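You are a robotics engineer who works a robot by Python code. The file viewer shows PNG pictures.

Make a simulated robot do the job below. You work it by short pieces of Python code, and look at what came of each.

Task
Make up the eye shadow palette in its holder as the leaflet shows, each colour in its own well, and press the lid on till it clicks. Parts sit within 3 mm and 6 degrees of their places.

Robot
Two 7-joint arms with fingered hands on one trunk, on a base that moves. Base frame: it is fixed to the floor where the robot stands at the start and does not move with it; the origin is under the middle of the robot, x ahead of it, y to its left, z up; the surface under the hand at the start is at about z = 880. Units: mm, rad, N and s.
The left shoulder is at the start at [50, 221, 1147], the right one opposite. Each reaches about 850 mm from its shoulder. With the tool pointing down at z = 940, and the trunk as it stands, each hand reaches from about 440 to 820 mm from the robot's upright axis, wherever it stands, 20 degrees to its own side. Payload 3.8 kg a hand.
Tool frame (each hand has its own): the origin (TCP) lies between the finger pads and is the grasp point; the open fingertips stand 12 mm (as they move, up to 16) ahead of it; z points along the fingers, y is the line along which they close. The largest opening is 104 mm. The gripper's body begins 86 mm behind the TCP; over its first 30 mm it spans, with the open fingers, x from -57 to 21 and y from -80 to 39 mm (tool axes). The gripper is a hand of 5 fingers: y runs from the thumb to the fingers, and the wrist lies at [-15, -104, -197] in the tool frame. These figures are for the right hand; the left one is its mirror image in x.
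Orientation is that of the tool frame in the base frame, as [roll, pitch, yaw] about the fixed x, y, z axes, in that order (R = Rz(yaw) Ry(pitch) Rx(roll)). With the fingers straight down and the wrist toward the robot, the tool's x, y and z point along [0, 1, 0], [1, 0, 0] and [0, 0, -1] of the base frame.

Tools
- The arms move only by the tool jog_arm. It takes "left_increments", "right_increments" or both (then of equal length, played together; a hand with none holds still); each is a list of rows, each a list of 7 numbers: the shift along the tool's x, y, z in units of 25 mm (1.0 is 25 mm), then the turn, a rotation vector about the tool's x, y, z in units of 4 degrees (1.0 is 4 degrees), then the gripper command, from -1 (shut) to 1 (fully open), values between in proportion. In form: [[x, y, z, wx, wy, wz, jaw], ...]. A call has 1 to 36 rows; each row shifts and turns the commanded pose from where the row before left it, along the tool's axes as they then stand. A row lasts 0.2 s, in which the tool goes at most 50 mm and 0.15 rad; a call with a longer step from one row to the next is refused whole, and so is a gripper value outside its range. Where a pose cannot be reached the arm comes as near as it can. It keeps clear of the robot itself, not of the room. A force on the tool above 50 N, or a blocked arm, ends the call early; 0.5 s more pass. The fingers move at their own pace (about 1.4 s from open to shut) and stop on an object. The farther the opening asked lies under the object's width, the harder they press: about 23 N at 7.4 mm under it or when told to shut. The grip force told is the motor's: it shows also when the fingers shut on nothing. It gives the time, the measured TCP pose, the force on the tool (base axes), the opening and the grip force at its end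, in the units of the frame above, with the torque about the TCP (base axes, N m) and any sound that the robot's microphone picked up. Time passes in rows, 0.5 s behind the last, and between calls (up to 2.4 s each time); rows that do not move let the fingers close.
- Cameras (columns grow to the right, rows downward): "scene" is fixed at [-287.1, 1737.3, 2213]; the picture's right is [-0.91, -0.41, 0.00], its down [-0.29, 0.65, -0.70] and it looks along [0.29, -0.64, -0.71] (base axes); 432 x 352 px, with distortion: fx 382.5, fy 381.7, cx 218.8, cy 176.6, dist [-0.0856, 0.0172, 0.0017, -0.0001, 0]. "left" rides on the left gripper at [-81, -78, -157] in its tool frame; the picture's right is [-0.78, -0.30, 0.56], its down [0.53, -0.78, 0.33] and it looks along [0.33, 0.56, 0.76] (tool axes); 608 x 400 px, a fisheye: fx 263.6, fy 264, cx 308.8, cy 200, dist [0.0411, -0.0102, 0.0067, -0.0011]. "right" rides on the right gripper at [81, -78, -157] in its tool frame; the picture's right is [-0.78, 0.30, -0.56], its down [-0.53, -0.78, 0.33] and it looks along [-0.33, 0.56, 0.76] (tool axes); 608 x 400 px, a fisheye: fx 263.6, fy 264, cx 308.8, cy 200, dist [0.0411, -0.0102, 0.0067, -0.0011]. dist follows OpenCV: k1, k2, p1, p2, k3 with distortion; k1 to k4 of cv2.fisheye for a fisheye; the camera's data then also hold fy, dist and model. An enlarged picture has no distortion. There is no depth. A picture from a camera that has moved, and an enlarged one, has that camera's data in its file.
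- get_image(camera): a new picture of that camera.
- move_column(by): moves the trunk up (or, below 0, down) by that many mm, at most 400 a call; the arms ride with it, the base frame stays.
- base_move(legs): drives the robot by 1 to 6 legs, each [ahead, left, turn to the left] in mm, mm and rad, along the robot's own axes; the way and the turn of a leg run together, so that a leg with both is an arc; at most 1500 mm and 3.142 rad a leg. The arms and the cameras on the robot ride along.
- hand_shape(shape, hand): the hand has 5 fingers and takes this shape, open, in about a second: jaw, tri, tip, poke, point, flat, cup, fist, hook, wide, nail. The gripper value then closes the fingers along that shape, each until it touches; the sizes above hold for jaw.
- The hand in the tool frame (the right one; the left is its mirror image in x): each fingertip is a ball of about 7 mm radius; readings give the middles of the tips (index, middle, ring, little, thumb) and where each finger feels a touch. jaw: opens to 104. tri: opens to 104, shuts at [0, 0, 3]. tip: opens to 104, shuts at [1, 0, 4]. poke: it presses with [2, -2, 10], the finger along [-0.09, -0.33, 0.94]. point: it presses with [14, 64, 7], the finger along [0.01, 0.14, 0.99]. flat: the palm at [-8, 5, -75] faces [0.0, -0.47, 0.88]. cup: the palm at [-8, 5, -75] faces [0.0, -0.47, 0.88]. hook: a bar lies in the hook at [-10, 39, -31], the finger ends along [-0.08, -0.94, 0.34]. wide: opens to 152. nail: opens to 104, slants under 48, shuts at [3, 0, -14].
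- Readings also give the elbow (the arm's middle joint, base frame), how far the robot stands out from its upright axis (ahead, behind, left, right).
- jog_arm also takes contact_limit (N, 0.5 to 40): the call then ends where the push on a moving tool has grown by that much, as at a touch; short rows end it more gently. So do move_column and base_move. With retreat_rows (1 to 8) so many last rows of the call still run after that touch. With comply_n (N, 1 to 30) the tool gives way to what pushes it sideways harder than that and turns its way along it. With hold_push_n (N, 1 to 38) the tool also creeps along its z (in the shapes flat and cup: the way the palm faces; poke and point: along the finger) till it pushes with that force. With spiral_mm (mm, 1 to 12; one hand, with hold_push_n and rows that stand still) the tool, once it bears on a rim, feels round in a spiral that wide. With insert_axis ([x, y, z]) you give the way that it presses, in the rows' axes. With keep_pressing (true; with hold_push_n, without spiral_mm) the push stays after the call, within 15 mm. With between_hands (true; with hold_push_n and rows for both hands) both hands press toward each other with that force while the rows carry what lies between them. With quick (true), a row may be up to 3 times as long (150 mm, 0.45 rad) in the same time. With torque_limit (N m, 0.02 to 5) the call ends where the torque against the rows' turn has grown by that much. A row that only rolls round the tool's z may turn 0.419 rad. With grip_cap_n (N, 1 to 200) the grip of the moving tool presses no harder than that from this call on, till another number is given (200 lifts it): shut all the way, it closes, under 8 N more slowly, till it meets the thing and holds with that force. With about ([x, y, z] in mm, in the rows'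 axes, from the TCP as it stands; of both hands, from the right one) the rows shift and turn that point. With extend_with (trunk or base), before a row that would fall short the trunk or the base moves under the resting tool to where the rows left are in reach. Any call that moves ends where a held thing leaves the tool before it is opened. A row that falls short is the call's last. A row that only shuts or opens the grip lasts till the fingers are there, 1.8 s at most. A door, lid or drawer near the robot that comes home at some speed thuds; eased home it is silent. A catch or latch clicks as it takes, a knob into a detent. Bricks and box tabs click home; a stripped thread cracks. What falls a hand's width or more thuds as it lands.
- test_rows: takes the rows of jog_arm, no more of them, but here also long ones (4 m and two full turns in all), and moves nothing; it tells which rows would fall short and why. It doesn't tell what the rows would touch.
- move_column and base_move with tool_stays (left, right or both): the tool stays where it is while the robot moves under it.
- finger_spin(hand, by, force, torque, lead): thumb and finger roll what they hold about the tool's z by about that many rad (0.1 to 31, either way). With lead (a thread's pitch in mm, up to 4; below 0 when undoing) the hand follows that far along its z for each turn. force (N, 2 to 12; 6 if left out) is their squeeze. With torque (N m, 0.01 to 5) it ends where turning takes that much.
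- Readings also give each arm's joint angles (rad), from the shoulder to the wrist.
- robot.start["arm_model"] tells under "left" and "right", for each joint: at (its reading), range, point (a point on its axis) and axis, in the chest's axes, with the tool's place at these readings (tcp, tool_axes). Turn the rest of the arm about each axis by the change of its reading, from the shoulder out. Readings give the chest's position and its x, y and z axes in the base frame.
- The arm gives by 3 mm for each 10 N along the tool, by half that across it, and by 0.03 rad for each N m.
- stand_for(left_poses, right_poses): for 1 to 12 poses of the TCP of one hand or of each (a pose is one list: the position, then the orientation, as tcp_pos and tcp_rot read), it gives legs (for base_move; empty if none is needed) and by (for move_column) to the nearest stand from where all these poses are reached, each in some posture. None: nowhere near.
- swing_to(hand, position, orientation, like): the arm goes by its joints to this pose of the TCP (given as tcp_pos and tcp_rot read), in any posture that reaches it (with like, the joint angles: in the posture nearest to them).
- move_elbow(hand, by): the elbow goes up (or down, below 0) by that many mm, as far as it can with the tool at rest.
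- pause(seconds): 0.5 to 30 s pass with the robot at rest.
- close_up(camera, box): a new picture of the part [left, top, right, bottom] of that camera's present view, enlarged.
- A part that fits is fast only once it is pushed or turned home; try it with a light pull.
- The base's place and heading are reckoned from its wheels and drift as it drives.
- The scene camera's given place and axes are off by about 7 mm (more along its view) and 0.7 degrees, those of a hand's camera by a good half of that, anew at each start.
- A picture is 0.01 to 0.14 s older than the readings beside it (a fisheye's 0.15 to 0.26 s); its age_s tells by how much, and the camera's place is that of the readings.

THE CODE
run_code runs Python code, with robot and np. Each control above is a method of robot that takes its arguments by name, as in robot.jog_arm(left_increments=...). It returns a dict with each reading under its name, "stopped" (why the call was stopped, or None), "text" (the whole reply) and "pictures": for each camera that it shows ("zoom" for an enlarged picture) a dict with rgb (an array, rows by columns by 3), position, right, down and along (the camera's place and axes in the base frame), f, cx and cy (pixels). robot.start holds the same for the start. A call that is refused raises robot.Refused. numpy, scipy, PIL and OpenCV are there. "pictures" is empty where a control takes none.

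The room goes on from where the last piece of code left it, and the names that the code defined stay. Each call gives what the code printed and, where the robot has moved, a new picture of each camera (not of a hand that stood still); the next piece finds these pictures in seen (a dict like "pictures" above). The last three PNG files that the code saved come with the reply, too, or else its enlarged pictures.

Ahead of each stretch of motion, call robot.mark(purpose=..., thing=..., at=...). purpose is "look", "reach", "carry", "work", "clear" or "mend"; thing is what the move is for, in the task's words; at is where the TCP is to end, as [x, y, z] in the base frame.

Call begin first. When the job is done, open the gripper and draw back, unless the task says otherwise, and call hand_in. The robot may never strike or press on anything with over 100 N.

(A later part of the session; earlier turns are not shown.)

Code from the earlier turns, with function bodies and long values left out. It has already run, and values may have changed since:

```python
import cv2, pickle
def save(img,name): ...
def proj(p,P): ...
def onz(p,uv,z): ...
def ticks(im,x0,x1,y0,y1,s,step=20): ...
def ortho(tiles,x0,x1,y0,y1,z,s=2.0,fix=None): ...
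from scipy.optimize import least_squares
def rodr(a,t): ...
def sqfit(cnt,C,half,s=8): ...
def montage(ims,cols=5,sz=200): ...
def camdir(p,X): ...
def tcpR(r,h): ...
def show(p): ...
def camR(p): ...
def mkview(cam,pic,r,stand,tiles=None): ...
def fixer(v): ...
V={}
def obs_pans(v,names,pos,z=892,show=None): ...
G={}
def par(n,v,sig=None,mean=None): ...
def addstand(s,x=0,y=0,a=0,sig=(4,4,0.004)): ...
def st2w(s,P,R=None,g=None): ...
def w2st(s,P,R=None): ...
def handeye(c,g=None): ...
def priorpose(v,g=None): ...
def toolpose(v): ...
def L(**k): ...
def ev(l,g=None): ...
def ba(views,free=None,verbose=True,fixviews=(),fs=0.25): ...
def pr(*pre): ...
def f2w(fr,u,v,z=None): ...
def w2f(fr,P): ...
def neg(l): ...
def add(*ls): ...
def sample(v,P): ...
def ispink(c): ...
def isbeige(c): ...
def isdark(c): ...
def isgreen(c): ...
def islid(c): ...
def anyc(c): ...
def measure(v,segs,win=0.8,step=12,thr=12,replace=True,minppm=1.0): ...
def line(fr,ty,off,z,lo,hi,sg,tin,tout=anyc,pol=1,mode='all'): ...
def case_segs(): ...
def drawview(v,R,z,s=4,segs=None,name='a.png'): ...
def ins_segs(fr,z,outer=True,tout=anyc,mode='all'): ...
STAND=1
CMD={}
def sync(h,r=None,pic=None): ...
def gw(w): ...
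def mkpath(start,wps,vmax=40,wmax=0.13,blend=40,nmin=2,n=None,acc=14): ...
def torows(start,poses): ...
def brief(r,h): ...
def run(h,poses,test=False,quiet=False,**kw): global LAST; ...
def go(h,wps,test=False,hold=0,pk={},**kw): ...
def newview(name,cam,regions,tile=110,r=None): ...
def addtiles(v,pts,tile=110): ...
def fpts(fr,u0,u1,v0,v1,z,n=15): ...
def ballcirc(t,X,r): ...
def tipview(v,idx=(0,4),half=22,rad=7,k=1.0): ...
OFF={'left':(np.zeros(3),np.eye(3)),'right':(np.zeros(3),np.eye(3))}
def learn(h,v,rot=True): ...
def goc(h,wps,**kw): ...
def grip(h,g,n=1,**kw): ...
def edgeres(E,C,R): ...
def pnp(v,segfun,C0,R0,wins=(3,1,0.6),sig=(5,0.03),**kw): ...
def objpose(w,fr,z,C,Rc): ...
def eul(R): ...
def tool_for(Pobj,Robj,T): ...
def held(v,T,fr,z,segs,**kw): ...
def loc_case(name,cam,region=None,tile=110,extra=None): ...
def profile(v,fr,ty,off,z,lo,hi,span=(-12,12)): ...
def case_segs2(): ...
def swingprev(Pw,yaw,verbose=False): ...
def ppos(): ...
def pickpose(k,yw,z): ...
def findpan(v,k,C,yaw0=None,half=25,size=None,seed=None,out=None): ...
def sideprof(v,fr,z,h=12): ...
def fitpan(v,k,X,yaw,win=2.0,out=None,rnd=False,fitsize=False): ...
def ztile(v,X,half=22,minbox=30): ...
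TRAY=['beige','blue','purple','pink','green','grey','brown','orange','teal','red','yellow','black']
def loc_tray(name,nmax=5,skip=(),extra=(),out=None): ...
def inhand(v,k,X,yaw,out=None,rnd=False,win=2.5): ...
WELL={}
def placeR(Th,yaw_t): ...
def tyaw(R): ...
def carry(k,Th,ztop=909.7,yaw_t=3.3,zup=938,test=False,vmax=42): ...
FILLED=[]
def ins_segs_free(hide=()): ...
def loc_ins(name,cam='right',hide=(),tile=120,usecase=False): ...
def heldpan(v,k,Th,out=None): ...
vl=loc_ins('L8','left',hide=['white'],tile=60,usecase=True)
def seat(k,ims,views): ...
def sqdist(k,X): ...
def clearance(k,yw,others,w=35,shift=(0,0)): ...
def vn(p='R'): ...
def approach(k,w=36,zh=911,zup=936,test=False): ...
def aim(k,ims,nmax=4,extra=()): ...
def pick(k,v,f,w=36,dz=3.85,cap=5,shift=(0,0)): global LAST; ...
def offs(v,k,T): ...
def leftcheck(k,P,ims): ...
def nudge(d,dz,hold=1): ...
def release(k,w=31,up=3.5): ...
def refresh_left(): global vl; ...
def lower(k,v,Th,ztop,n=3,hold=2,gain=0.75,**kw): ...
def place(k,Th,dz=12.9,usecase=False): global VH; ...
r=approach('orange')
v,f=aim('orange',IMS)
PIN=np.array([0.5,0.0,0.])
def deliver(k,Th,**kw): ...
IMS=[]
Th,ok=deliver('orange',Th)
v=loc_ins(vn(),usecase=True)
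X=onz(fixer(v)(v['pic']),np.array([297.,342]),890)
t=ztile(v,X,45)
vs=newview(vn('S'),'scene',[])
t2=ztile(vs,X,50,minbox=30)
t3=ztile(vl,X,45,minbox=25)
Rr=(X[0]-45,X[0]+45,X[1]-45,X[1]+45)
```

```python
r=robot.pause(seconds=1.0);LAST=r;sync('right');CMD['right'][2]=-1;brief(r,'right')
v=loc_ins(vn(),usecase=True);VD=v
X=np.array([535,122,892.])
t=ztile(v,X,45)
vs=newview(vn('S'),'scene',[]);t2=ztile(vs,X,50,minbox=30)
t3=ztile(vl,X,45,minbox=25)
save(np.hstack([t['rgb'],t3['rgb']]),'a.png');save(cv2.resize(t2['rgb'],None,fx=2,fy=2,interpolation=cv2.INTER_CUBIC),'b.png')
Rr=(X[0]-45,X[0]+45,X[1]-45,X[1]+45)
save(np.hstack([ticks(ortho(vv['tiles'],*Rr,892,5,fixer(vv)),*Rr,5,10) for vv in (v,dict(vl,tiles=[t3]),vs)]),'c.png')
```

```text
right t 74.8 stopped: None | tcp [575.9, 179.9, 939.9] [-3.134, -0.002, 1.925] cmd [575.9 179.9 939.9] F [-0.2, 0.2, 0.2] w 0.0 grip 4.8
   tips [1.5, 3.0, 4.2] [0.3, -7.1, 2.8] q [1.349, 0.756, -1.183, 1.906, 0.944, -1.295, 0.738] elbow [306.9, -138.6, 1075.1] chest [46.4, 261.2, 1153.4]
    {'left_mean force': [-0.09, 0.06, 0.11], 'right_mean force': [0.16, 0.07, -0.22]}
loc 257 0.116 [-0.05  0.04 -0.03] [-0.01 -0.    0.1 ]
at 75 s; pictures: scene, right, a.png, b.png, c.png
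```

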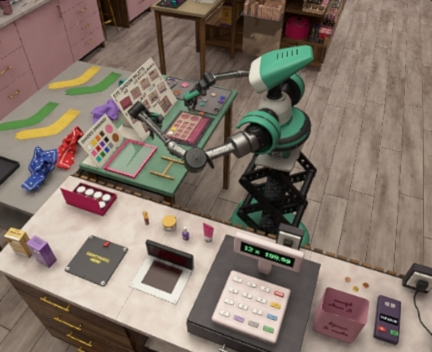

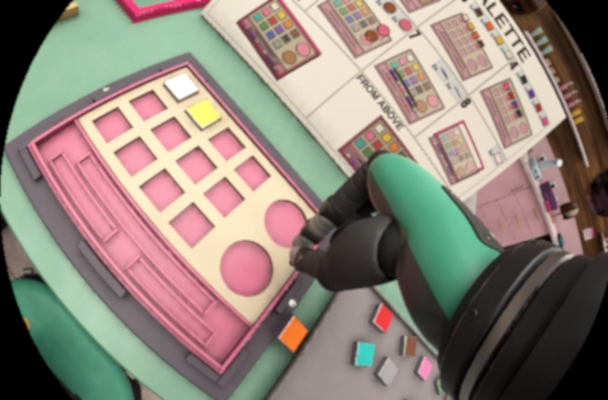

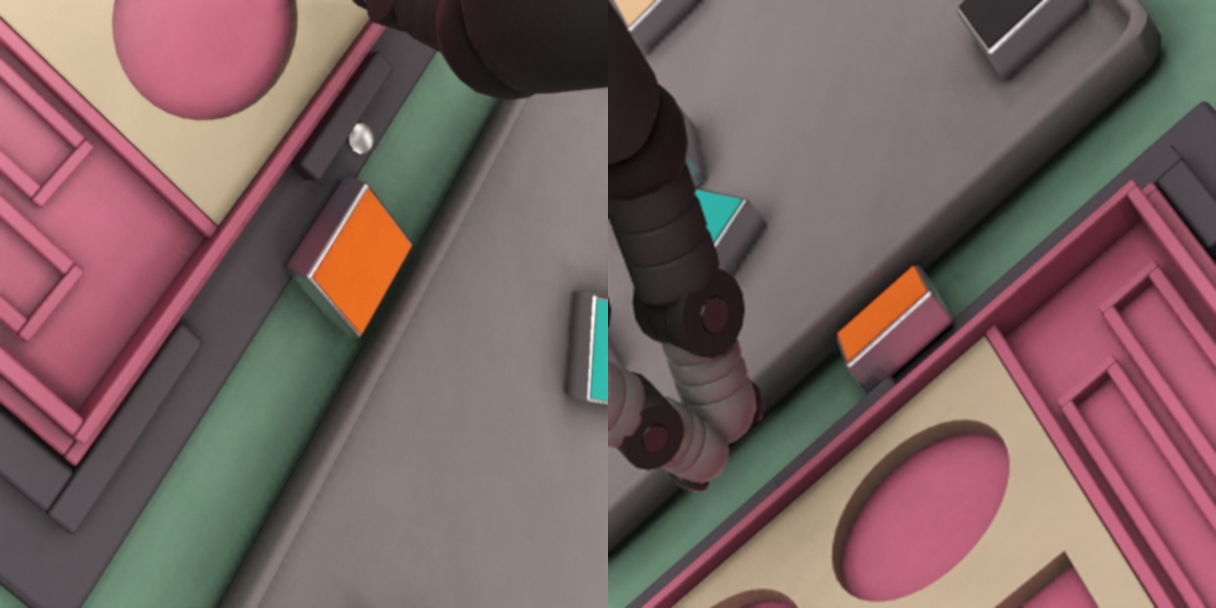

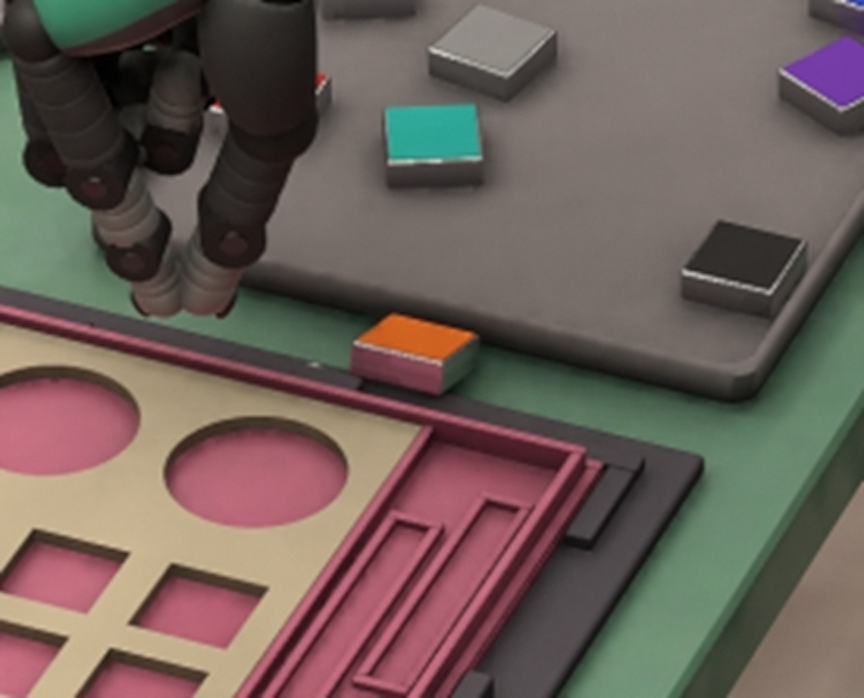

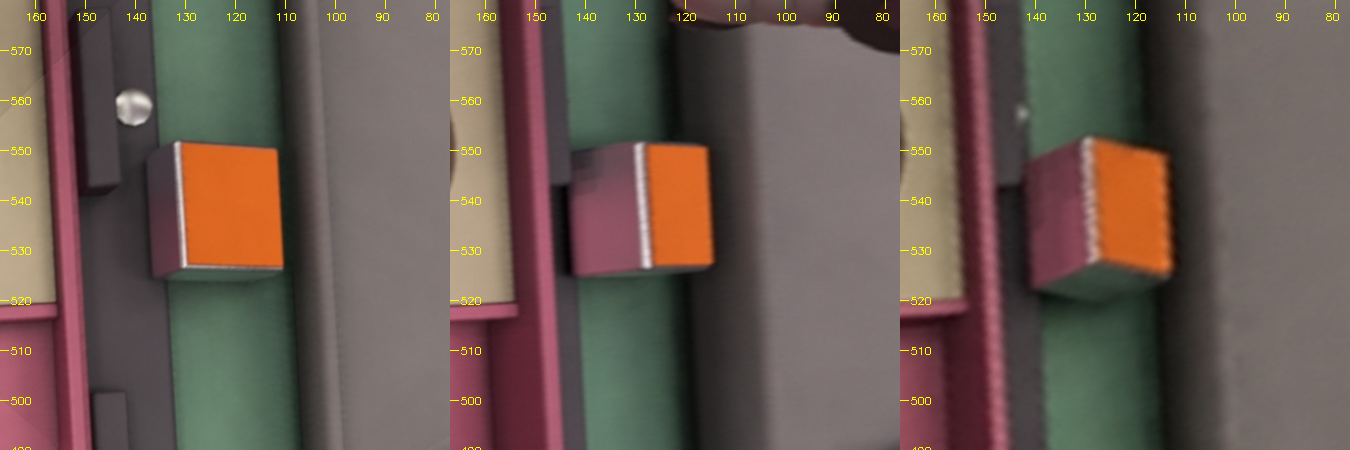

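```python
cs={'FL':[(182,142),(197,144),(195,139)],'FR':[(277,150),(258,146),(268,154)],'NR':[(283,266),(263,262),(272,273)],'NL':[(187,264),(202,265),(200,260)]}
def tri_ortho(views,pix,Rr,z,s):
    A=np.zeros((3,3));b=np.zeros(3);ds=[]
    for vv,(c,r_) in zip(views,pix):
        d=np.array([Rr[1]-r_/s,Rr[3]-c/s,z])-vv['C'];d/=np.linalg.norm(d);M=np.eye(3)-np.outer(d,d);A+=M;b+=M@vv['C'];ds.append(d)
    X=np.linalg.solve(A,b);return X,[round(float(np.linalg.norm(np.cross(X-vv['C'],d))),2) for vv,d in zip(views,ds)]
Q={}
for k_,p in cs.items():
    Q[k_],e=tri_ortho([VD,vl,vs],p,Rr,892,5);print(k_,Q[k_],e)
Co=np.mean(list(Q.values()),0);eu=(Q['FL']+Q['FR']-Q['NL']-Q['NR'])/2;evv=(Q['FL']+Q['NL']-Q['FR']-Q['NR'])/2
print(Co,eu,evv,np.linalg.norm(eu),np.linalg.norm(evv),np.degrees(np.arctan2(evv[2],evv[1])),np.degrees(np.arctan2(eu[1],eu[0])))
print('holder frame',w2f('case',Co),'tray frame',w2f('tray',Co))
print(profile(V['L1'],'case',1,G['cPV'],G['zp'],-100,-80,(-2,8)))
print(profile(VD,'tray',1,139,891,-50,-40,(-6,12)))
```

```text
FL [550.46 131.85 894.89] [0.14, 0.15, 0.28]
FR [551.48 109.34 888.33] [0.2, 0.24, 0.3]
NR [527.99 107.88 887.92] [0.22, 0.28, 0.24]
NL [526.43 130.75 894.79] [0.18, 0.16, 0.33]
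[539.09 119.96 891.48] [23.76  1.28  0.26] [-1.29 22.69  6.71] 23.79901297057505 23.699222415558307 16.483966097011095 3.0876372803298375
holder frame [ -23.21 -149.1 ] tray frame [ -7.43 155.13]
[(np.float64(-1.3), -28, 'z if on face: 914.87'), (np.float64(-0.35), -41, 'z if on face: 893.04'), (np.float64(0.35), 98, 'z if on face: 875.50'), (np.float64(1.2), 24, 'z if on face: 852.29')]
[(np.float64(-3.15), 28, 'z if on face: 895.99'), (np.float64(-0.5), -22, 'z if on face: 891.81'), (np.float64(-0.0), -22, 'z if on face: 891.00'), (np.float64(1.55), -9, 'z if on face: 888.45'), (np.float64(2.15), -10, 'z if on face: 887.45'), (np.float64(2.35), -9, 'z if on face: 887.11'), (np.float64(2.95), -12, 'z if on face: 886.10'), (np.float64(3.4), -11, 'z if on face: 885.33'), (np.float64(3.95), -8, 'z if on face: 884.38'), (np.float64(4.7), -18, 'z if on face: 883.08'), (np.float64(5.25), 19, 'z if on face: 882.11'), (np.float64(6.35), 20, 'z if on face: 880.16'), (np.float64(8.15), 8, 'z if on face: 876.87'), (np.float64(8.5), 9, 'z if on face: 876.22')]
at 75 s; pictures: none, as the robot has not moved
```

```python
eu_=eu/np.linalg.norm(eu);nz=np.cross(eu_,evv);nz/=np.linalg.norm(nz);Ro=np.c_[eu_,np.cross(nz,eu_),nz]
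Rt_=np.c_[Ro[:,1],Ro[:,0],-Ro[:,2]]
Pg=Co-Rt_@np.array([0.5,0,2.2]);print(Pg,eul(Rt_))
robot.mark(purpose='mend',thing='orange pan',at=[round(x) for x in Pg])
OFF['right']=(np.zeros(3),np.eye(3))
wp=[(Pg+[0,-4,42],Rt_,gw(36)),(Pg+[0,-2,17],Rt_,gw(36))]
go('right',wp,test=True)
r=go('right',wp,pk=dict(vmax=20,acc=8,blend=12,wmax=0.1),hold=2)
v=loc_ins(vn(),usecase=True)
def reproj(v,X,half=30):
    t=ztile(v,np.mean(X,0),half);t=fixer(v)(t);im=t['rgb'].copy()
    cv2.polylines(im,[np.round(proj(t,np.array(X))*16).astype(np.int32)],True,(0,255,0),1,cv2.LINE_AA,4);return im
save(reproj(v,list(Q.values())),'a.png')
learn('right',v);print(toolpose(v)[0],Pg)
```

```text
[539.13 118.85 893.45] [179.35 -16.46  93.27]
7 every row is in reach
right fingertips at the last pose, as now bent (base frame): [[542.0, 121.0, 908.0], [535.0, 94.0, 960.0], [533.0, 76.0, 962.0], [534.0, 64.0, 964.0], [532.0, 118.0, 908.0]]
right t 77.0 stopped: None | tcp [539.8, 117.6, 910.9] [3.13, -0.284, 1.628] cmd [539.13 116.85 910.45] F [-0.5, -0.5, -1.4] w 33.2 grip 0.0
   tips [0.5, 25.1, 4.2] [0.0, -25.5, 3.0] q [1.105, 1.094, -1.068, 2.126, 0.929, -1.07, 1.073] elbow [224.2, -207.4, 1071.6] chest [46.3, 261.1, 1153.4]
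    {'left_mean force': [0.49, 0.14, 0.12], 'right_mean force': [0.04, -0.17, 0.12], "right joints allow a turn about the tool's z of": [2.094, -3.665]}
loc 310 0.12 [-0.83 -0.75 -0.64] [ 0.23 -0.1   0.23]
right cmd-actual [-0.52 -1.29  0.42] [-0.05  0.12 -0.23]
[539.65 118.14 910.02] [539.13 118.85 893.45]
at 77 s; pictures: scene, right, a.png
```

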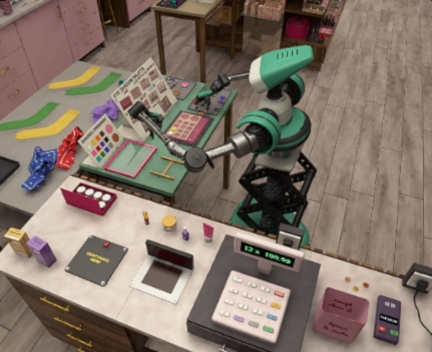

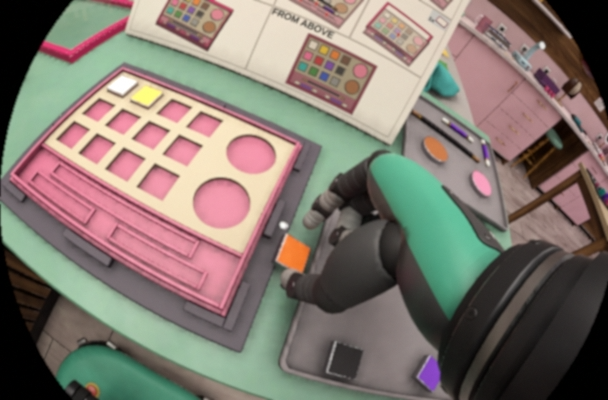

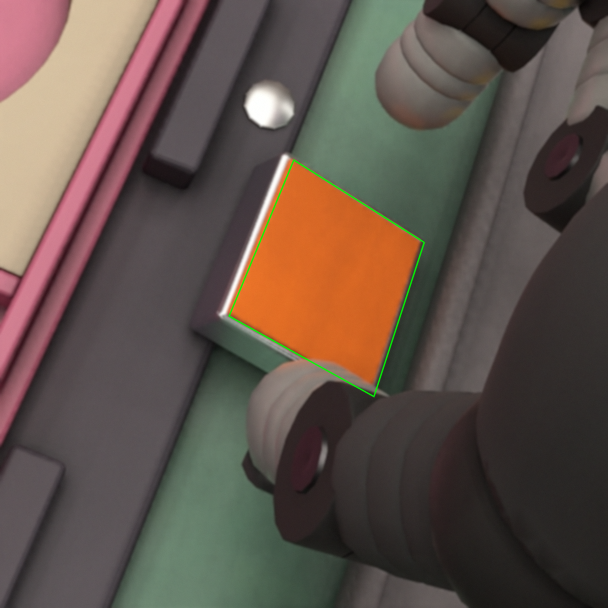

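```python
OFF['right']=(OFF['right'][0]*0.7,np.eye(3))
r=goc('right',[(Pg,Rt_,gw(36))],pk=dict(vmax=6,acc=4))
r=grip('right',-1,n=2,grip_cap_n=5)
v=loc_ins(vn(),usecase=True)
save(reproj(v,list(Q.values())),'a.png')
Pt,Rt=toolpose(v);Th=(Rt.T@(Co-Pt),Rt.T@Ro);print(Th[0],eul(Th[1]))
```

```text
right t 78.4 stopped: None | tcp [538.5, 118.8, 894.9] [3.133, -0.284, 1.628] cmd [538.76 117.95 893.75] F [-0.3, 0.1, 0.4] w 33.2 grip 0.0
   tips [0.5, 25.1, 4.2] [0.0, -25.5, 3.0] q [1.072, 1.091, -1.084, 2.119, 0.887, -1.038, 1.084] elbow [220.8, -207.9, 1063.9] chest [46.4, 261.2, 1153.4]
    {"right joints allow a turn about the tool's z of": [2.094, -3.665]}
right t 79.9 stopped: None | tcp [538.4, 118.7, 895.0] [3.133, -0.284, 1.628] cmd [538.76 117.95 893.75] F [-0.1, -0.7, -0.2] w 21.4 grip 5.2
   tips [-0.7, 17.4, 3.3] [0.3, -19.8, 2.9] q [1.072, 1.091, -1.084, 2.119, 0.887, -1.038, 1.084] elbow [220.8, -207.9, 1063.9] chest [46.3, 261.1, 1153.4]
    {'left_mean force': [0.0, -0.08, 0.17], 'right_mean force': [0.06, -0.11, 0.21], 'right_touch': [[0.1, 12.1, 4.2], None, None, None, [-0.4, -13.5, 2.8]], "right joints allow a turn about the tool's z of": [2.094, -3.665]}
loc 301 0.127 [-0.42 -0.4  -1.1 ] [ 0.1  -0.23  0.16]
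[0.54 0.8  1.91] [-179.9    -0.02   90.23]
at 80 s; pictures: scene, right, a.png
```

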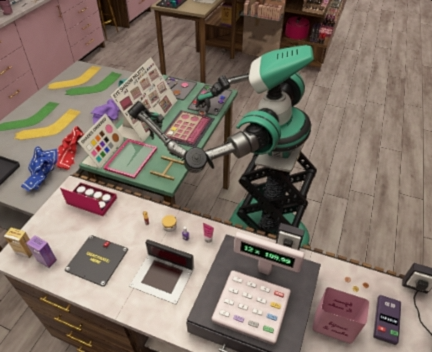

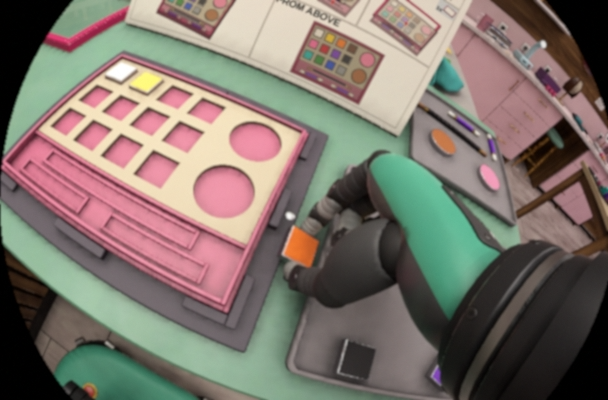

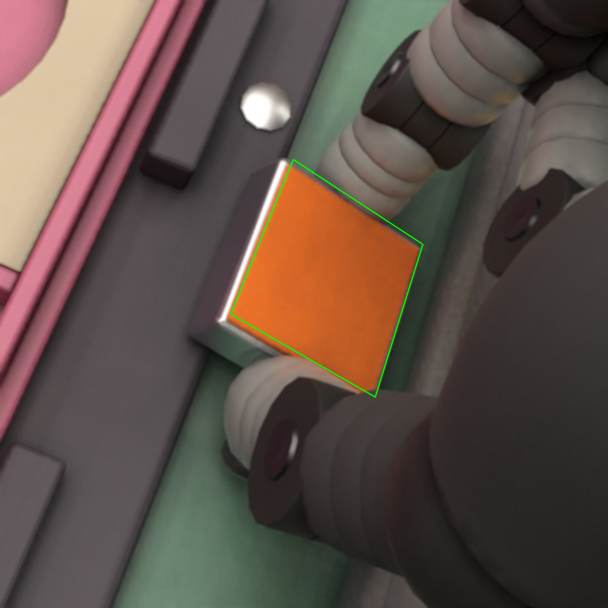

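```python
Th=(np.array([0.6,-0.1,1.9]),Th[1])
IMS=[];Th,ok=deliver('orange',Th)
if IMS: save(montage(IMS,3,400),'a.png')
```

```text
right t 82.9 stopped: None | tcp [611.4, 287.6, 912.3] [-3.14, 0.001, 1.63] cmd [611.37 287.6  911.6 ] F [0.8, -0.1, 0.1] w 21.4 grip 5.2
   tips [-0.7, 17.4, 3.3] [0.3, -19.8, 2.9] q [1.384, 0.314, -1.293, 1.569, 0.677, -1.449, 1.115] elbow [359.7, -21.6, 1064.6] chest [47.3, 262.2, 1154.8]
    {'left_mean force': [-0.29, 0.15, 0.3], 'right_mean force': [0.14, 0.0, -0.24], 'right_touch': [[0.8, 12.9, 4.2], None, None, None, [-0.2, -14.3, 2.7]], "right joints allow a turn about the tool's z of": [1.571, -2.094]}
loc 53 0.021 [0.44 0.37 0.26] [-0.01  0.01 -0.04]
orange fit [611.67 289.5    2.83  11.86  32.     0.05] in tool [ 1.04 -0.11  1.9 ] yaw in tool 0.5224238884527779
  -> orange: offset from well [0.51 1.28], turn -0.30, top z 909.78; moved in hand [ 0.44 -0.01 -0.  ]
right cmd-actual [-0.48 -0.87 -0.08] [ 0.07 -0.1   0.  ]
right t 84.2 stopped: None | tcp [610.5, 287.4, 906.5] [-3.14, 0.001, 1.63] cmd [611.04 286.63 906.64] F [0.1, 0.0, 1.0] w 21.3 grip 4.9
   tips [-0.7, 17.4, 3.3] [-0.9, -19.1, 3.4] q [1.375, 0.319, -1.297, 1.574, 0.67, -1.442, 1.119] elbow [357.4, -23.3, 1063.5] chest [47.1, 262.2, 1154.8]
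    {'left_mean force': [0.06, -0.31, 0.07], 'right_mean force': [0.22, 0.2, 0.54], 'right_touch': [[1.1, 14.4, 6.0], None, None, None, [-1.0, -13.1, 2.8]], "right joints allow a turn about the tool's z of": [1.571, -2.094]}
loc 51 0.013 [ 0.07  0.39 -0.24] [-0.02 -0.03 -0.03]
orange fit [610.95 288.06   5.86  11.89  29.     0.08] in tool [0.19 0.03 1.9 ] yaw in tool -2.498652109656007
  -> orange: offset from well [-0.29 -0.12], turn 2.74, top z 904.62; moved in hand [-0.85  0.14  0.  ]
  left cam: (array([ 0.28, -0.1 ]), array([ 7.22, 11.98, 26.  ,  0.11]))
NOT YET
at 84 s; pictures: scene, right, a.png
```

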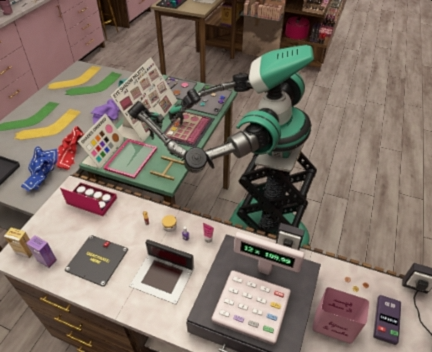

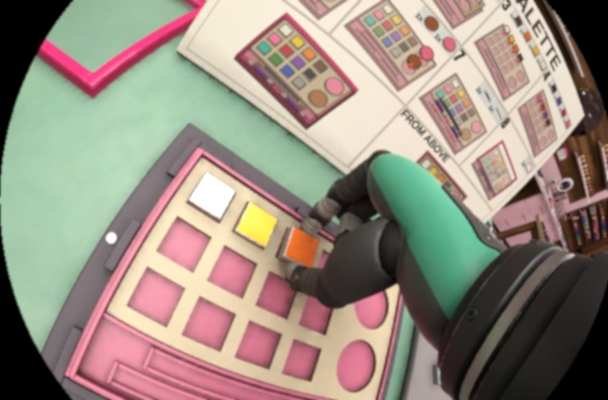

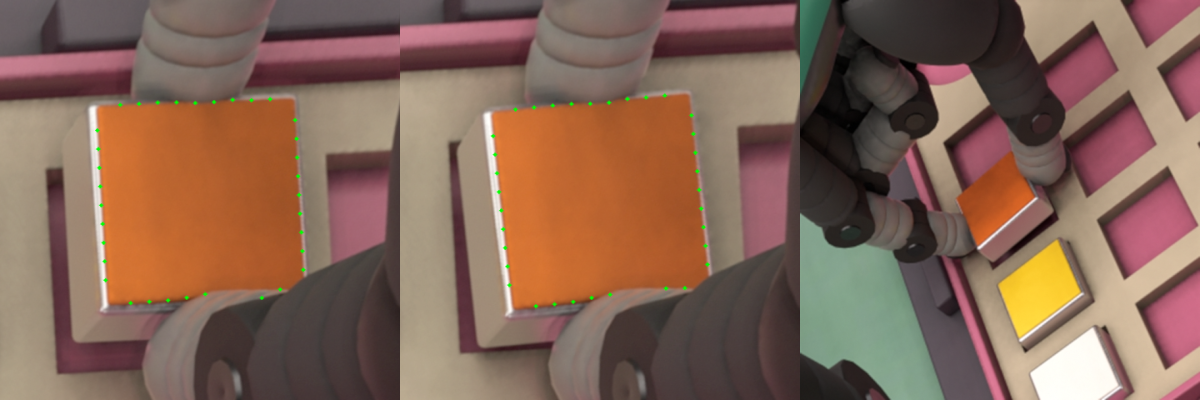

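```python
def twist(k,v,T,dz=0,gain=0.8,ga=0.85):
    d,a,P=offs(v,k,T);P0,R0_=CMD['right'][:2];Rz=rodr([0,0,1],-np.radians(a)*ga)
    e=f2w('ins1',*(-gain*d))-f2w('ins1',0,0)
    Rn=Rz@R0_;p=P0+R0_@T[0]-Rn@T[0]+np.r_[e,dz]
    r=run('right',[[p,Rn,-1]]*3)
    v=loc_ins(vn(),hide=[k]);T=heldpan(v,k,T,IMS);d,a,P=offs(v,k,T)
    return v,T,np.abs(d).max()+abs(a)*0.22
IMS=[];VH,Th,e=twist('orange',VH,Th,dz=0.2);print(e)
if e<0.75: release('orange')
save(montage(IMS,3,400),'a.png')
```

```text
right t 84.9 stopped: None | tcp [610.7, 287.5, 906.5] [3.141, 0.0, 1.592] cmd [611.26 286.74 906.84] F [1.1, 0.9, 0.5] w 21.5 grip 4.7
   tips [-0.7, 17.4, 3.3] [-0.2, -19.3, 3.0] q [1.389, 0.312, -1.316, 1.567, 0.67, -1.456, 1.162] elbow [359.4, -21.9, 1065.8] chest [47.2, 262.3, 1154.6]
    {'left_mean force': [-0.36, -0.12, -0.31], 'right_mean force': [-0.09, 0.26, 0.47], 'right_touch': [[-0.3, 13.1, 5.2], None, None, None, [0.5, -13.8, 2.7]], "right joints allow a turn about the tool's z of": [1.571, -2.094]}
loc 48 0.012 [-0.35 -0.17  0.06] [-0.02 -0.01  0.12]
orange fit [611.22 288.81   1.91  11.86  28.     0.06] in tool [0.78 0.09 1.9 ] yaw in tool -0.5757349830219596
  -> orange: offset from well [0.02 0.61], turn -1.22, top z 904.68; moved in hand [ 0.59  0.06 -0.  ]
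0.8787697190147027
at 85 s; pictures: scene, a.png
```

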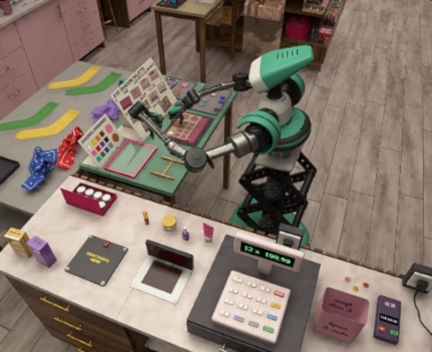

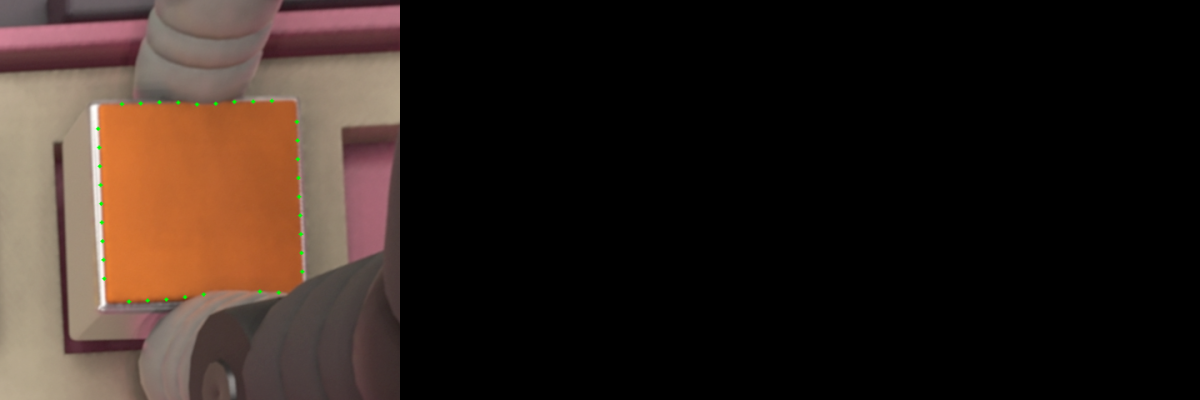

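```python
IMS=[];r=release('orange')
save(montage(IMS,2,500),'a.png')
```

```text
right t 86.8 stopped: None | tcp [610.6, 286.7, 910.9] [-3.14, 0.002, 1.592] cmd [611.26 286.74 910.34] F [-0.4, -0.5, -0.4] w 30.0 grip 0.1
   tips [-1.8, 25.9, 5.0] [-0.6, -23.0, 3.0] q [1.395, 0.312, -1.311, 1.569, 0.675, -1.461, 1.157] elbow [363.6, -22.3, 1066.5] chest [47.3, 262.2, 1154.6]
    {"right joints allow a turn about the tool's z of": [1.571, -2.094]}
 seat orange left [ 0.31 -0.78] turn 0.3 size 11.02 n 19
at 87 s; pictures: scene, right, a.png
```

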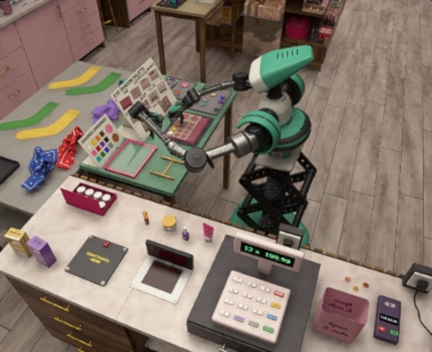

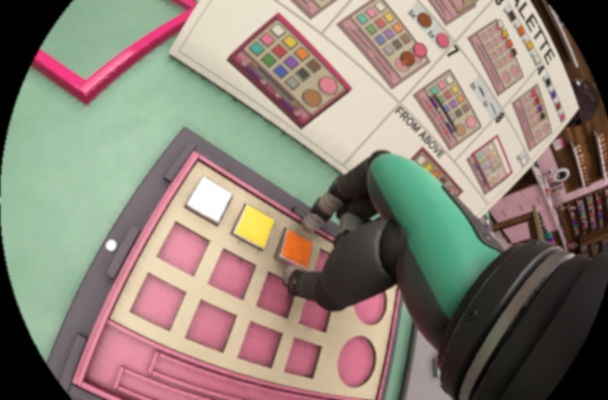

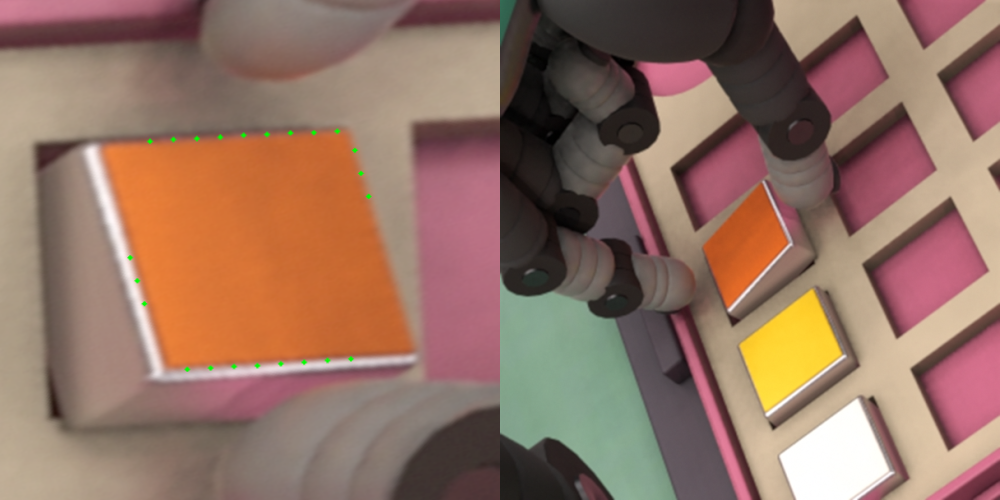

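```python
robot.mark(purpose='mend',thing='orange pan',at=[619,287,910])
P0,R0_,g0=CMD['right'];e=np.r_[f2w('ins1',1,0)-f2w('ins1',0,0),0]
r=run('right',[[P0+e*u+[0,0,z],R0_,g0] for u,z in ((2.5,-0.7),(4.5,-0.7),(6,-0.7),(7.5,-0.7),(7.5,-0.7))],contact_limit=4)
IMS=[];seat('orange',IMS,[vl]);IMS.append(vl['tiles'][-1]['rgb'])
save(montage(IMS,2,500),'a.png')
```

```text
right t 88.0 stopped: None | tcp [618.8, 287.7, 909.6] [-3.14, 0.002, 1.592] cmd [618.75 287.14 909.64] F [0.0, 0.0, 0.2] w 32.1 grip 0.0
   tips [-0.1, 21.9, 3.7] [-0.2, -22.8, 2.9] q [1.396, 0.298, -1.309, 1.534, 0.677, -1.447, 1.141] elbow [361.5, -20.0, 1067.0] chest [47.3, 262.2, 1154.6]
    {"right joints allow a turn about the tool's z of": [1.396, -1.92]}
 seat orange left [0.16 1.21] turn -0.6 size 12.01 n 27
at 88 s; pictures: scene, right, a.png
```

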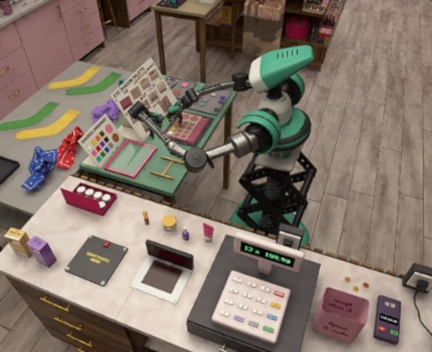

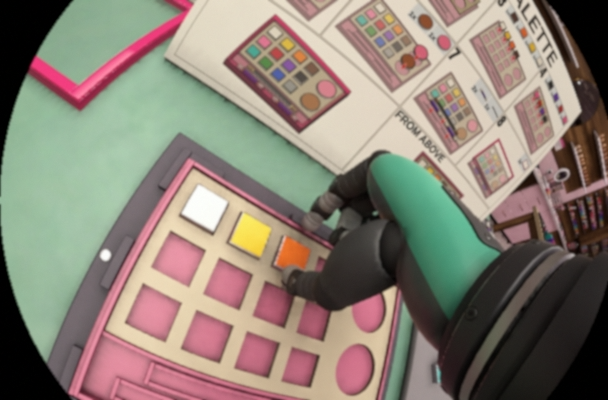

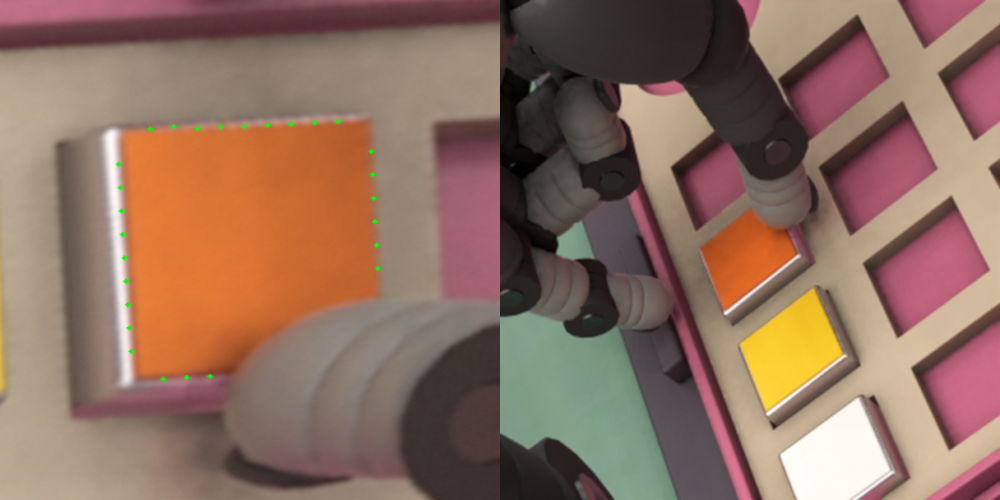

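```python
FILLED.append('orange')
def pick(k,v,f,w=36,dz=2.7,cap=5,shift=(0,0)):
    rnd=k in('rbrown','rpink')
    learn('right',v,rot=True);Pt,Rt=toolpose(v)
    a=0 if rnd else (f[2]-tyaw(Rt)+45)%90-45
    if abs(a)<0.5: a=0
    Rn=rodr([0,0,1],np.radians(a))@Rt
    Pn=np.r_[f[:2],G['zpan']+dz]-Rn@(PIN+[shift[0],shift[1],0])*[1,1,0]
    ps=[]
    for fxy,fz in [(0.6,0.22),(1,0.6),(1,0.88),(1,1)]:
        p=np.r_[Pt[:2]+(Pn[:2]-Pt[:2])*fxy,Pt[2]+(Pn[2]-Pt[2])*fz];R=rodr([0,0,1],np.radians(a)*fxy)@Rt
        ps.append([*w2st(STAND,p+OFF['right'][0],OFF['right'][1]@R),gw(w)])
    r=run('right',ps)
    if r['stopped'] or abs(r['right_ft_force'][2])>6: print('CHECK');return None
    r=grip('right',-1,n=2,grip_cap_n=cap)
    v2=loc_tray(vn(),4,skip=(k,),extra=())
    ims2=[];T=inhand(v2,k,np.r_[f[:2],G['zpan']],f[2],ims2,rnd)
    if ims2: IMS.append(ims2[0])
    return T
r=approach('brown')
IMS=[];v,f=aim('brown',IMS)
if f is not None: Th=pick('brown',v,f,shift=(0,1.0))
save(montage(IMS,3,400),'a.png')
```

```text
right t 91.3 stopped: None | tcp [625.1, -24.8, 911.1] [3.137, -0.001, 0.507] cmd [625.92 -26.37 911.  ] F [0.2, 0.6, 0.6] w 35.8 grip 0.1
   tips [-0.1, 24.1, 3.5] [0.0, -26.6, 3.0] q [1.318, 0.764, -1.157, 1.588, 0.639, -1.82, 1.682] elbow [302.2, -140.8, 1076.1] chest [45.9, 261.7, 1154.7]
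    {'left_mean force': [0.19, -0.03, -0.04], 'right_mean force': [0.19, -0.1, 0.53], "right joints allow a turn about the tool's z of": [1.396, -3.142]}
loc ['red', 'teal'] shift [ 0.09 -0.06 -0.07] res 0.02 tool [625.92 -25.35 911.57]
brown seen [626.35 -25.92  29.41  11.93  36.     0.  ] vs map [-0.    0.21]
right cmd-actual [-0.   -1.03 -0.57] [0.2  0.18 0.05]
right t 92.3 stopped: None | tcp [623.1, -25.4, 896.3] [3.137, -0.001, 0.507] cmd [625.43 -26.32 895.06] F [0.0, -0.4, -0.1] w 35.8 grip 0.1
   tips [-0.1, 24.1, 3.5] [0.0, -26.6, 3.0] q [1.29, 0.764, -1.164, 1.588, 0.625, -1.799, 1.698] elbow [301.0, -144.4, 1064.5] chest [46.0, 261.8, 1154.7]
    {"right joints allow a turn about the tool's z of": [1.396, -3.142]}
right t 94.0 stopped: None | tcp [623.3, -25.5, 896.1] [3.137, -0.001, 0.507] cmd [625.43 -26.32 895.06] F [-0.4, 0.3, 0.7] w 22.5 grip 4.9
   tips [0.1, 17.7, 4.1] [-0.1, -18.5, 3.2] q [1.29, 0.763, -1.164, 1.587, 0.623, -1.798, 1.696] elbow [301.0, -144.4, 1064.5] chest [45.8, 261.8, 1154.7]
    {'left_mean force': [-0.02, -0.01, 0.07], 'right_mean force': [0.02, 0.03, 0.94], 'right_touch': [[1.7, 13.9, 5.5], None, None, None, [-0.8, -13.1, 3.0]], "right joints allow a turn about the tool's z of": [1.396, -3.142]}
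loc ['red', 'teal'] shift [ 0.35  0.18 -0.11] res 0.02 tool [624.84 -25.05 895.97]
brown fit [625.77 -24.86  29.39  11.95  27.     0.05] in tool [0.89 0.27 3.04] yaw in tool -0.33698771822451334
at 94 s; pictures: scene, right, a.png
```

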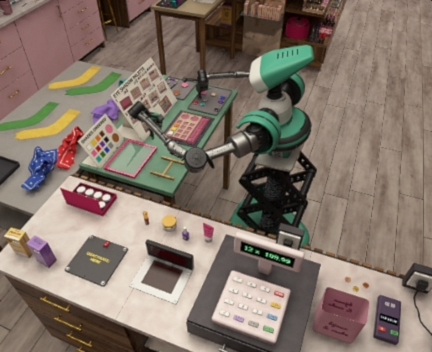

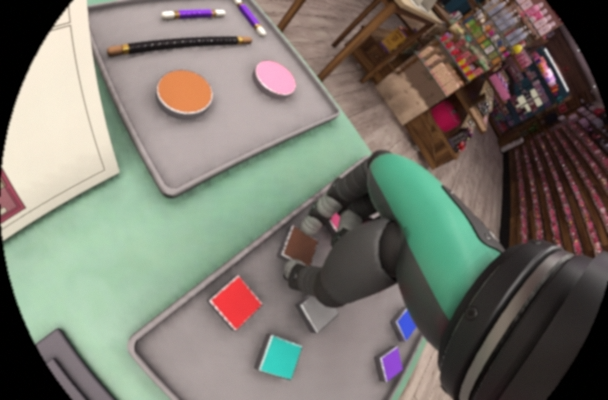

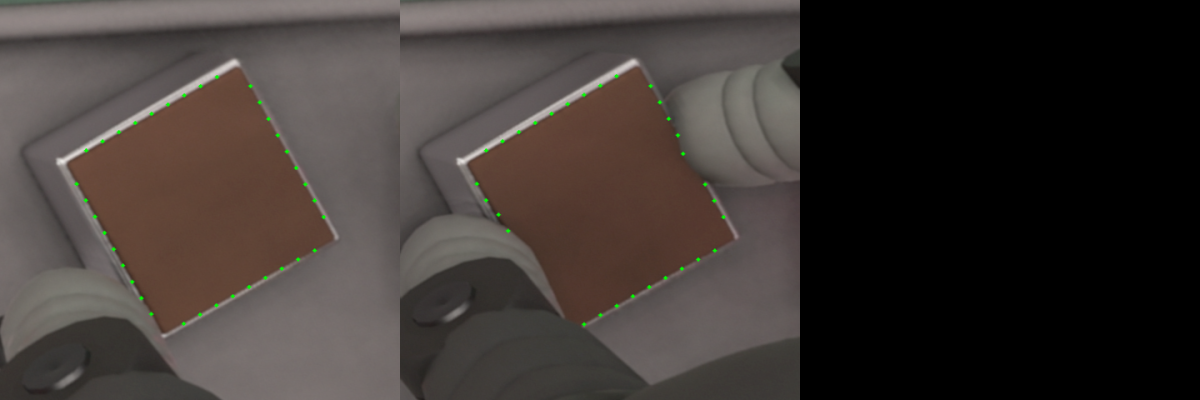

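```python
def lower(k,v,Th,ztop,hold=2,gain=0.75,bias=(0.2,0),**kw):
    learn('right',v,rot=True)
    Pt,Rt=toolpose(v);d,a,P=offs(v,k,Th)
    Rn=rodr([0,0,1],-np.radians(a))@Rt
    Pn=f2w('ins1',*(np.array(WELL[k])+bias+(1-gain)*(d-bias)),ztop)-Rn@Th[0]
    ps=[]
    for fxy,fz in [(0.6,0.3),(1,0.72),(1,1)]:
        p=np.r_[Pt[:2]+(Pn[:2]-Pt[:2])*fxy,Pt[2]+(Pn[2]-Pt[2])*fz];R=rodr([0,0,1],-np.radians(a)*fxy)@Rt
        ps.append([*w2st(STAND,p+OFF['right'][0],OFF['right'][1]@R),-1])
    return run('right',ps+[ps[-1]]*hold,**kw)
def place(k,Th,dz=13.2,usecase=False,cap=2.5,lim=0.8):
    global VH
    v=loc_ins(vn(),hide=[k],usecase=usecase)
    T=heldpan(v,k,Th,IMS)
    if np.linalg.norm(T[0]-Th[0])>2.0: print('SLIPPED?');VH=v;return T,False
    ztop=G['zi1']+dz-T[0][2]
    r=lower(k,v,T,ztop,grip_cap_n=cap)
    v=loc_ins(vn(),hide=[k],usecase=usecase);VH=v
    T=heldpan(v,k,T,IMS);d,a,P=offs(v,k,T);leftcheck(k,P,IMS)
    ok=np.abs(d-[0.1,0]).max()+abs(a)*0.22<lim and P[2]<ztop+1.2
    print('OK' if ok else 'NOT YET')
    return T,ok
IMS=[];Th,ok=deliver('brown',Th)
if IMS: save(montage(IMS,3,400),'a.png')
```

```text
right t 97.8 stopped: None | tcp [612.6, 251.3, 912.2] [-3.14, 0.004, 1.619] cmd [613.02 250.35 912.74] F [0.6, 0.6, -0.6] w 22.4 grip 4.8
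   tips [0.1, 17.7, 4.1] [-0.1, -18.5, 3.2] q [1.375, 0.422, -1.283, 1.648, 0.698, -1.438, 1.098] elbow [351.2, -53.2, 1064.9] chest [46.8, 261.9, 1155.3]
    {'left_mean force': [-0.27, 0.19, 0.16], 'right_mean force': [0.42, 0.4, -0.03], 'right_touch': [[0.5, 12.8, 3.9], None, None, None, [-0.5, -12.6, 2.7]], "right joints allow a turn about the tool's z of": [1.745, -2.094]}
loc 52 0.02 [-0.6   0.44  0.24] [ 0.03  0.02 -0.14]
brown fit [ 612.41  253.12 -266.75   11.94   24.      0.05] in tool [1.04 0.34 3.04] yaw in tool -0.6246358587368164
  -> brown: offset from well [-0.73  1.91], turn 0.12, top z 908.88; moved in hand [ 0.14  0.07 -0.  ]
right cmd-actual [ 0.9  -1.74  0.81] [ 0.2  -0.1   0.16]
right t 99.2 stopped: None | tcp [613.5, 249.7, 908.1] [3.141, 0.004, 1.616] cmd [613.79 248.95 907.84] F [-0.7, 0.1, 0.0] w 23.7 grip 3.2
   tips [0.1, 17.7, 4.1] [-0.1, -18.5, 3.2] q [1.367, 0.428, -1.285, 1.644, 0.691, -1.428, 1.096] elbow [348.3, -52.8, 1063.1] chest [46.7, 261.9, 1155.3]
    {'left_mean force': [-0.02, -0.1, 0.15], 'right_mean force': [-0.16, 0.19, 0.17], 'right_touch': [[-0.1, 13.4, 4.7], None, None, None, [-0.8, -12.4, 2.7]], "right joints allow a turn about the tool's z of": [1.745, -2.094]}
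loc 51 0.015 [-1.48 -0.11 -1.17] [ 0.03  0.01 -0.01]
brown fit [ 613.36  250.27 -267.25   11.99   27.      0.03] in tool [0.52 0.3  3.04] yaw in tool -0.16858280771101164
  -> brown: offset from well [ 0.05 -0.98], turn -0.38, top z 903.67; moved in hand [-0.52 -0.05  0.  ]
  left cam: (array([-0.14,  0.4 ]), array([ 2.97, 12.25, 24.  ,  0.06]))
NOT YET
at 99 s; pictures: scene, right, a.png
```

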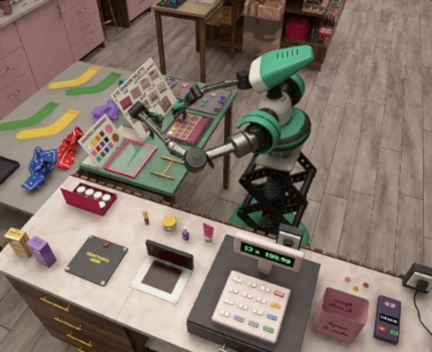

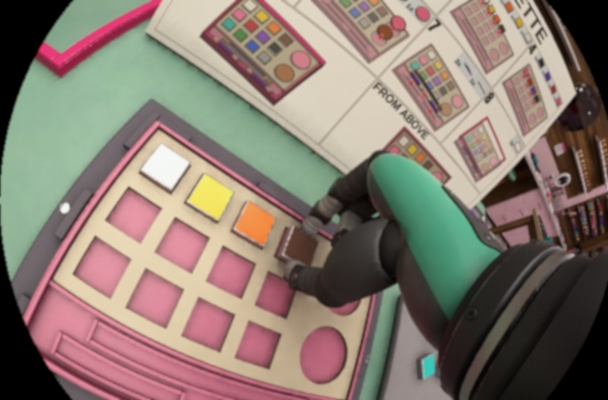

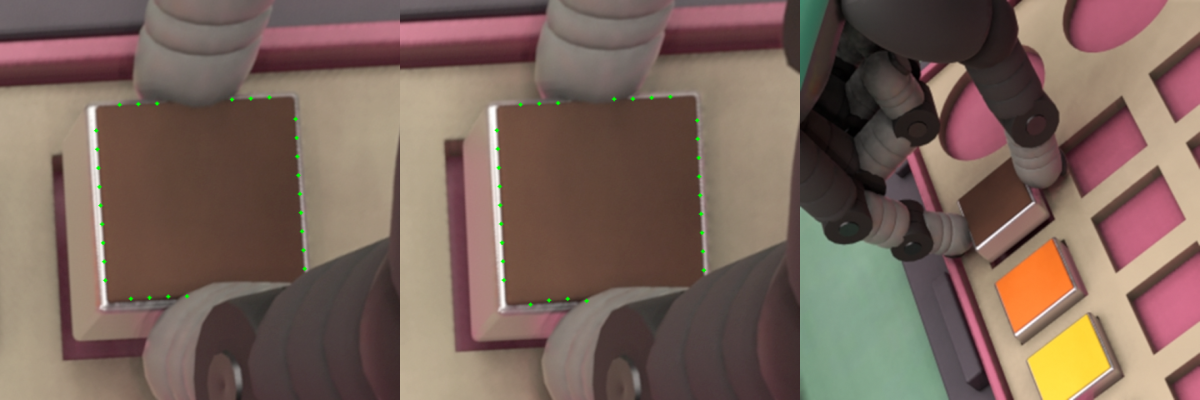

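```python
IMS=[];VH,Th,e=twist('brown',VH,Th,dz=0.0,gain=0.85,ga=0.5);print(e)
if e<0.8: release('brown')
save(montage(IMS,3,400),'a.png')
```

```text
right t 99.8 stopped: None | tcp [613.1, 248.0, 908.0] [3.141, 0.004, 1.616] cmd [613.7  249.78 907.84] F [0.1, -0.2, 0.3] w 23.7 grip 2.4
   tips [0.1, 17.7, 4.1] [-0.1, -18.5, 3.2] q [1.367, 0.424, -1.285, 1.642, 0.691, -1.428, 1.098] elbow [349.4, -56.4, 1062.7] chest [46.7, 262.0, 1155.3]
    {'left_mean force': [-0.27, 0.13, 0.08], 'right_mean force': [0.37, 0.07, -0.07], 'right_touch': [[-0.2, 13.0, 4.7], None, None, None, [0.1, -13.8, 2.9]], "right joints allow a turn about the tool's z of": [1.745, -2.094]}
loc 50 0.015 [-0.31  1.54 -0.5 ] [0.05 0.02 0.01]
brown fit [ 613.63  251.36 -267.29   11.99   26.      0.03] in tool [0.53 0.35 3.04] yaw in tool -0.10799144567467778
  -> brown: offset from well [0.38 0.09], turn -0.42, top z 903.80; moved in hand [ 0.02  0.05 -0.  ]
0.4750531360186491
right t 101.7 stopped: None | tcp [614.5, 250.2, 910.6] [3.141, 0.004, 1.616] cmd [613.7  249.78 911.34] F [-0.2, 0.5, 0.2] w 31.1 grip 0.1
   tips [-0.2, 24.4, 3.8] [-0.3, -21.8, 2.8] q [1.37, 0.426, -1.281, 1.646, 0.695, -1.433, 1.094] elbow [352.4, -56.9, 1062.6] chest [46.9, 261.9, 1155.3]
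    {"right joints allow a turn about the tool's z of": [1.745, -2.094]}
 seat brown left [-0.11  0.93] turn -0.3 size 11.92 n 34
at 102 s; pictures: scene, right, a.png
```

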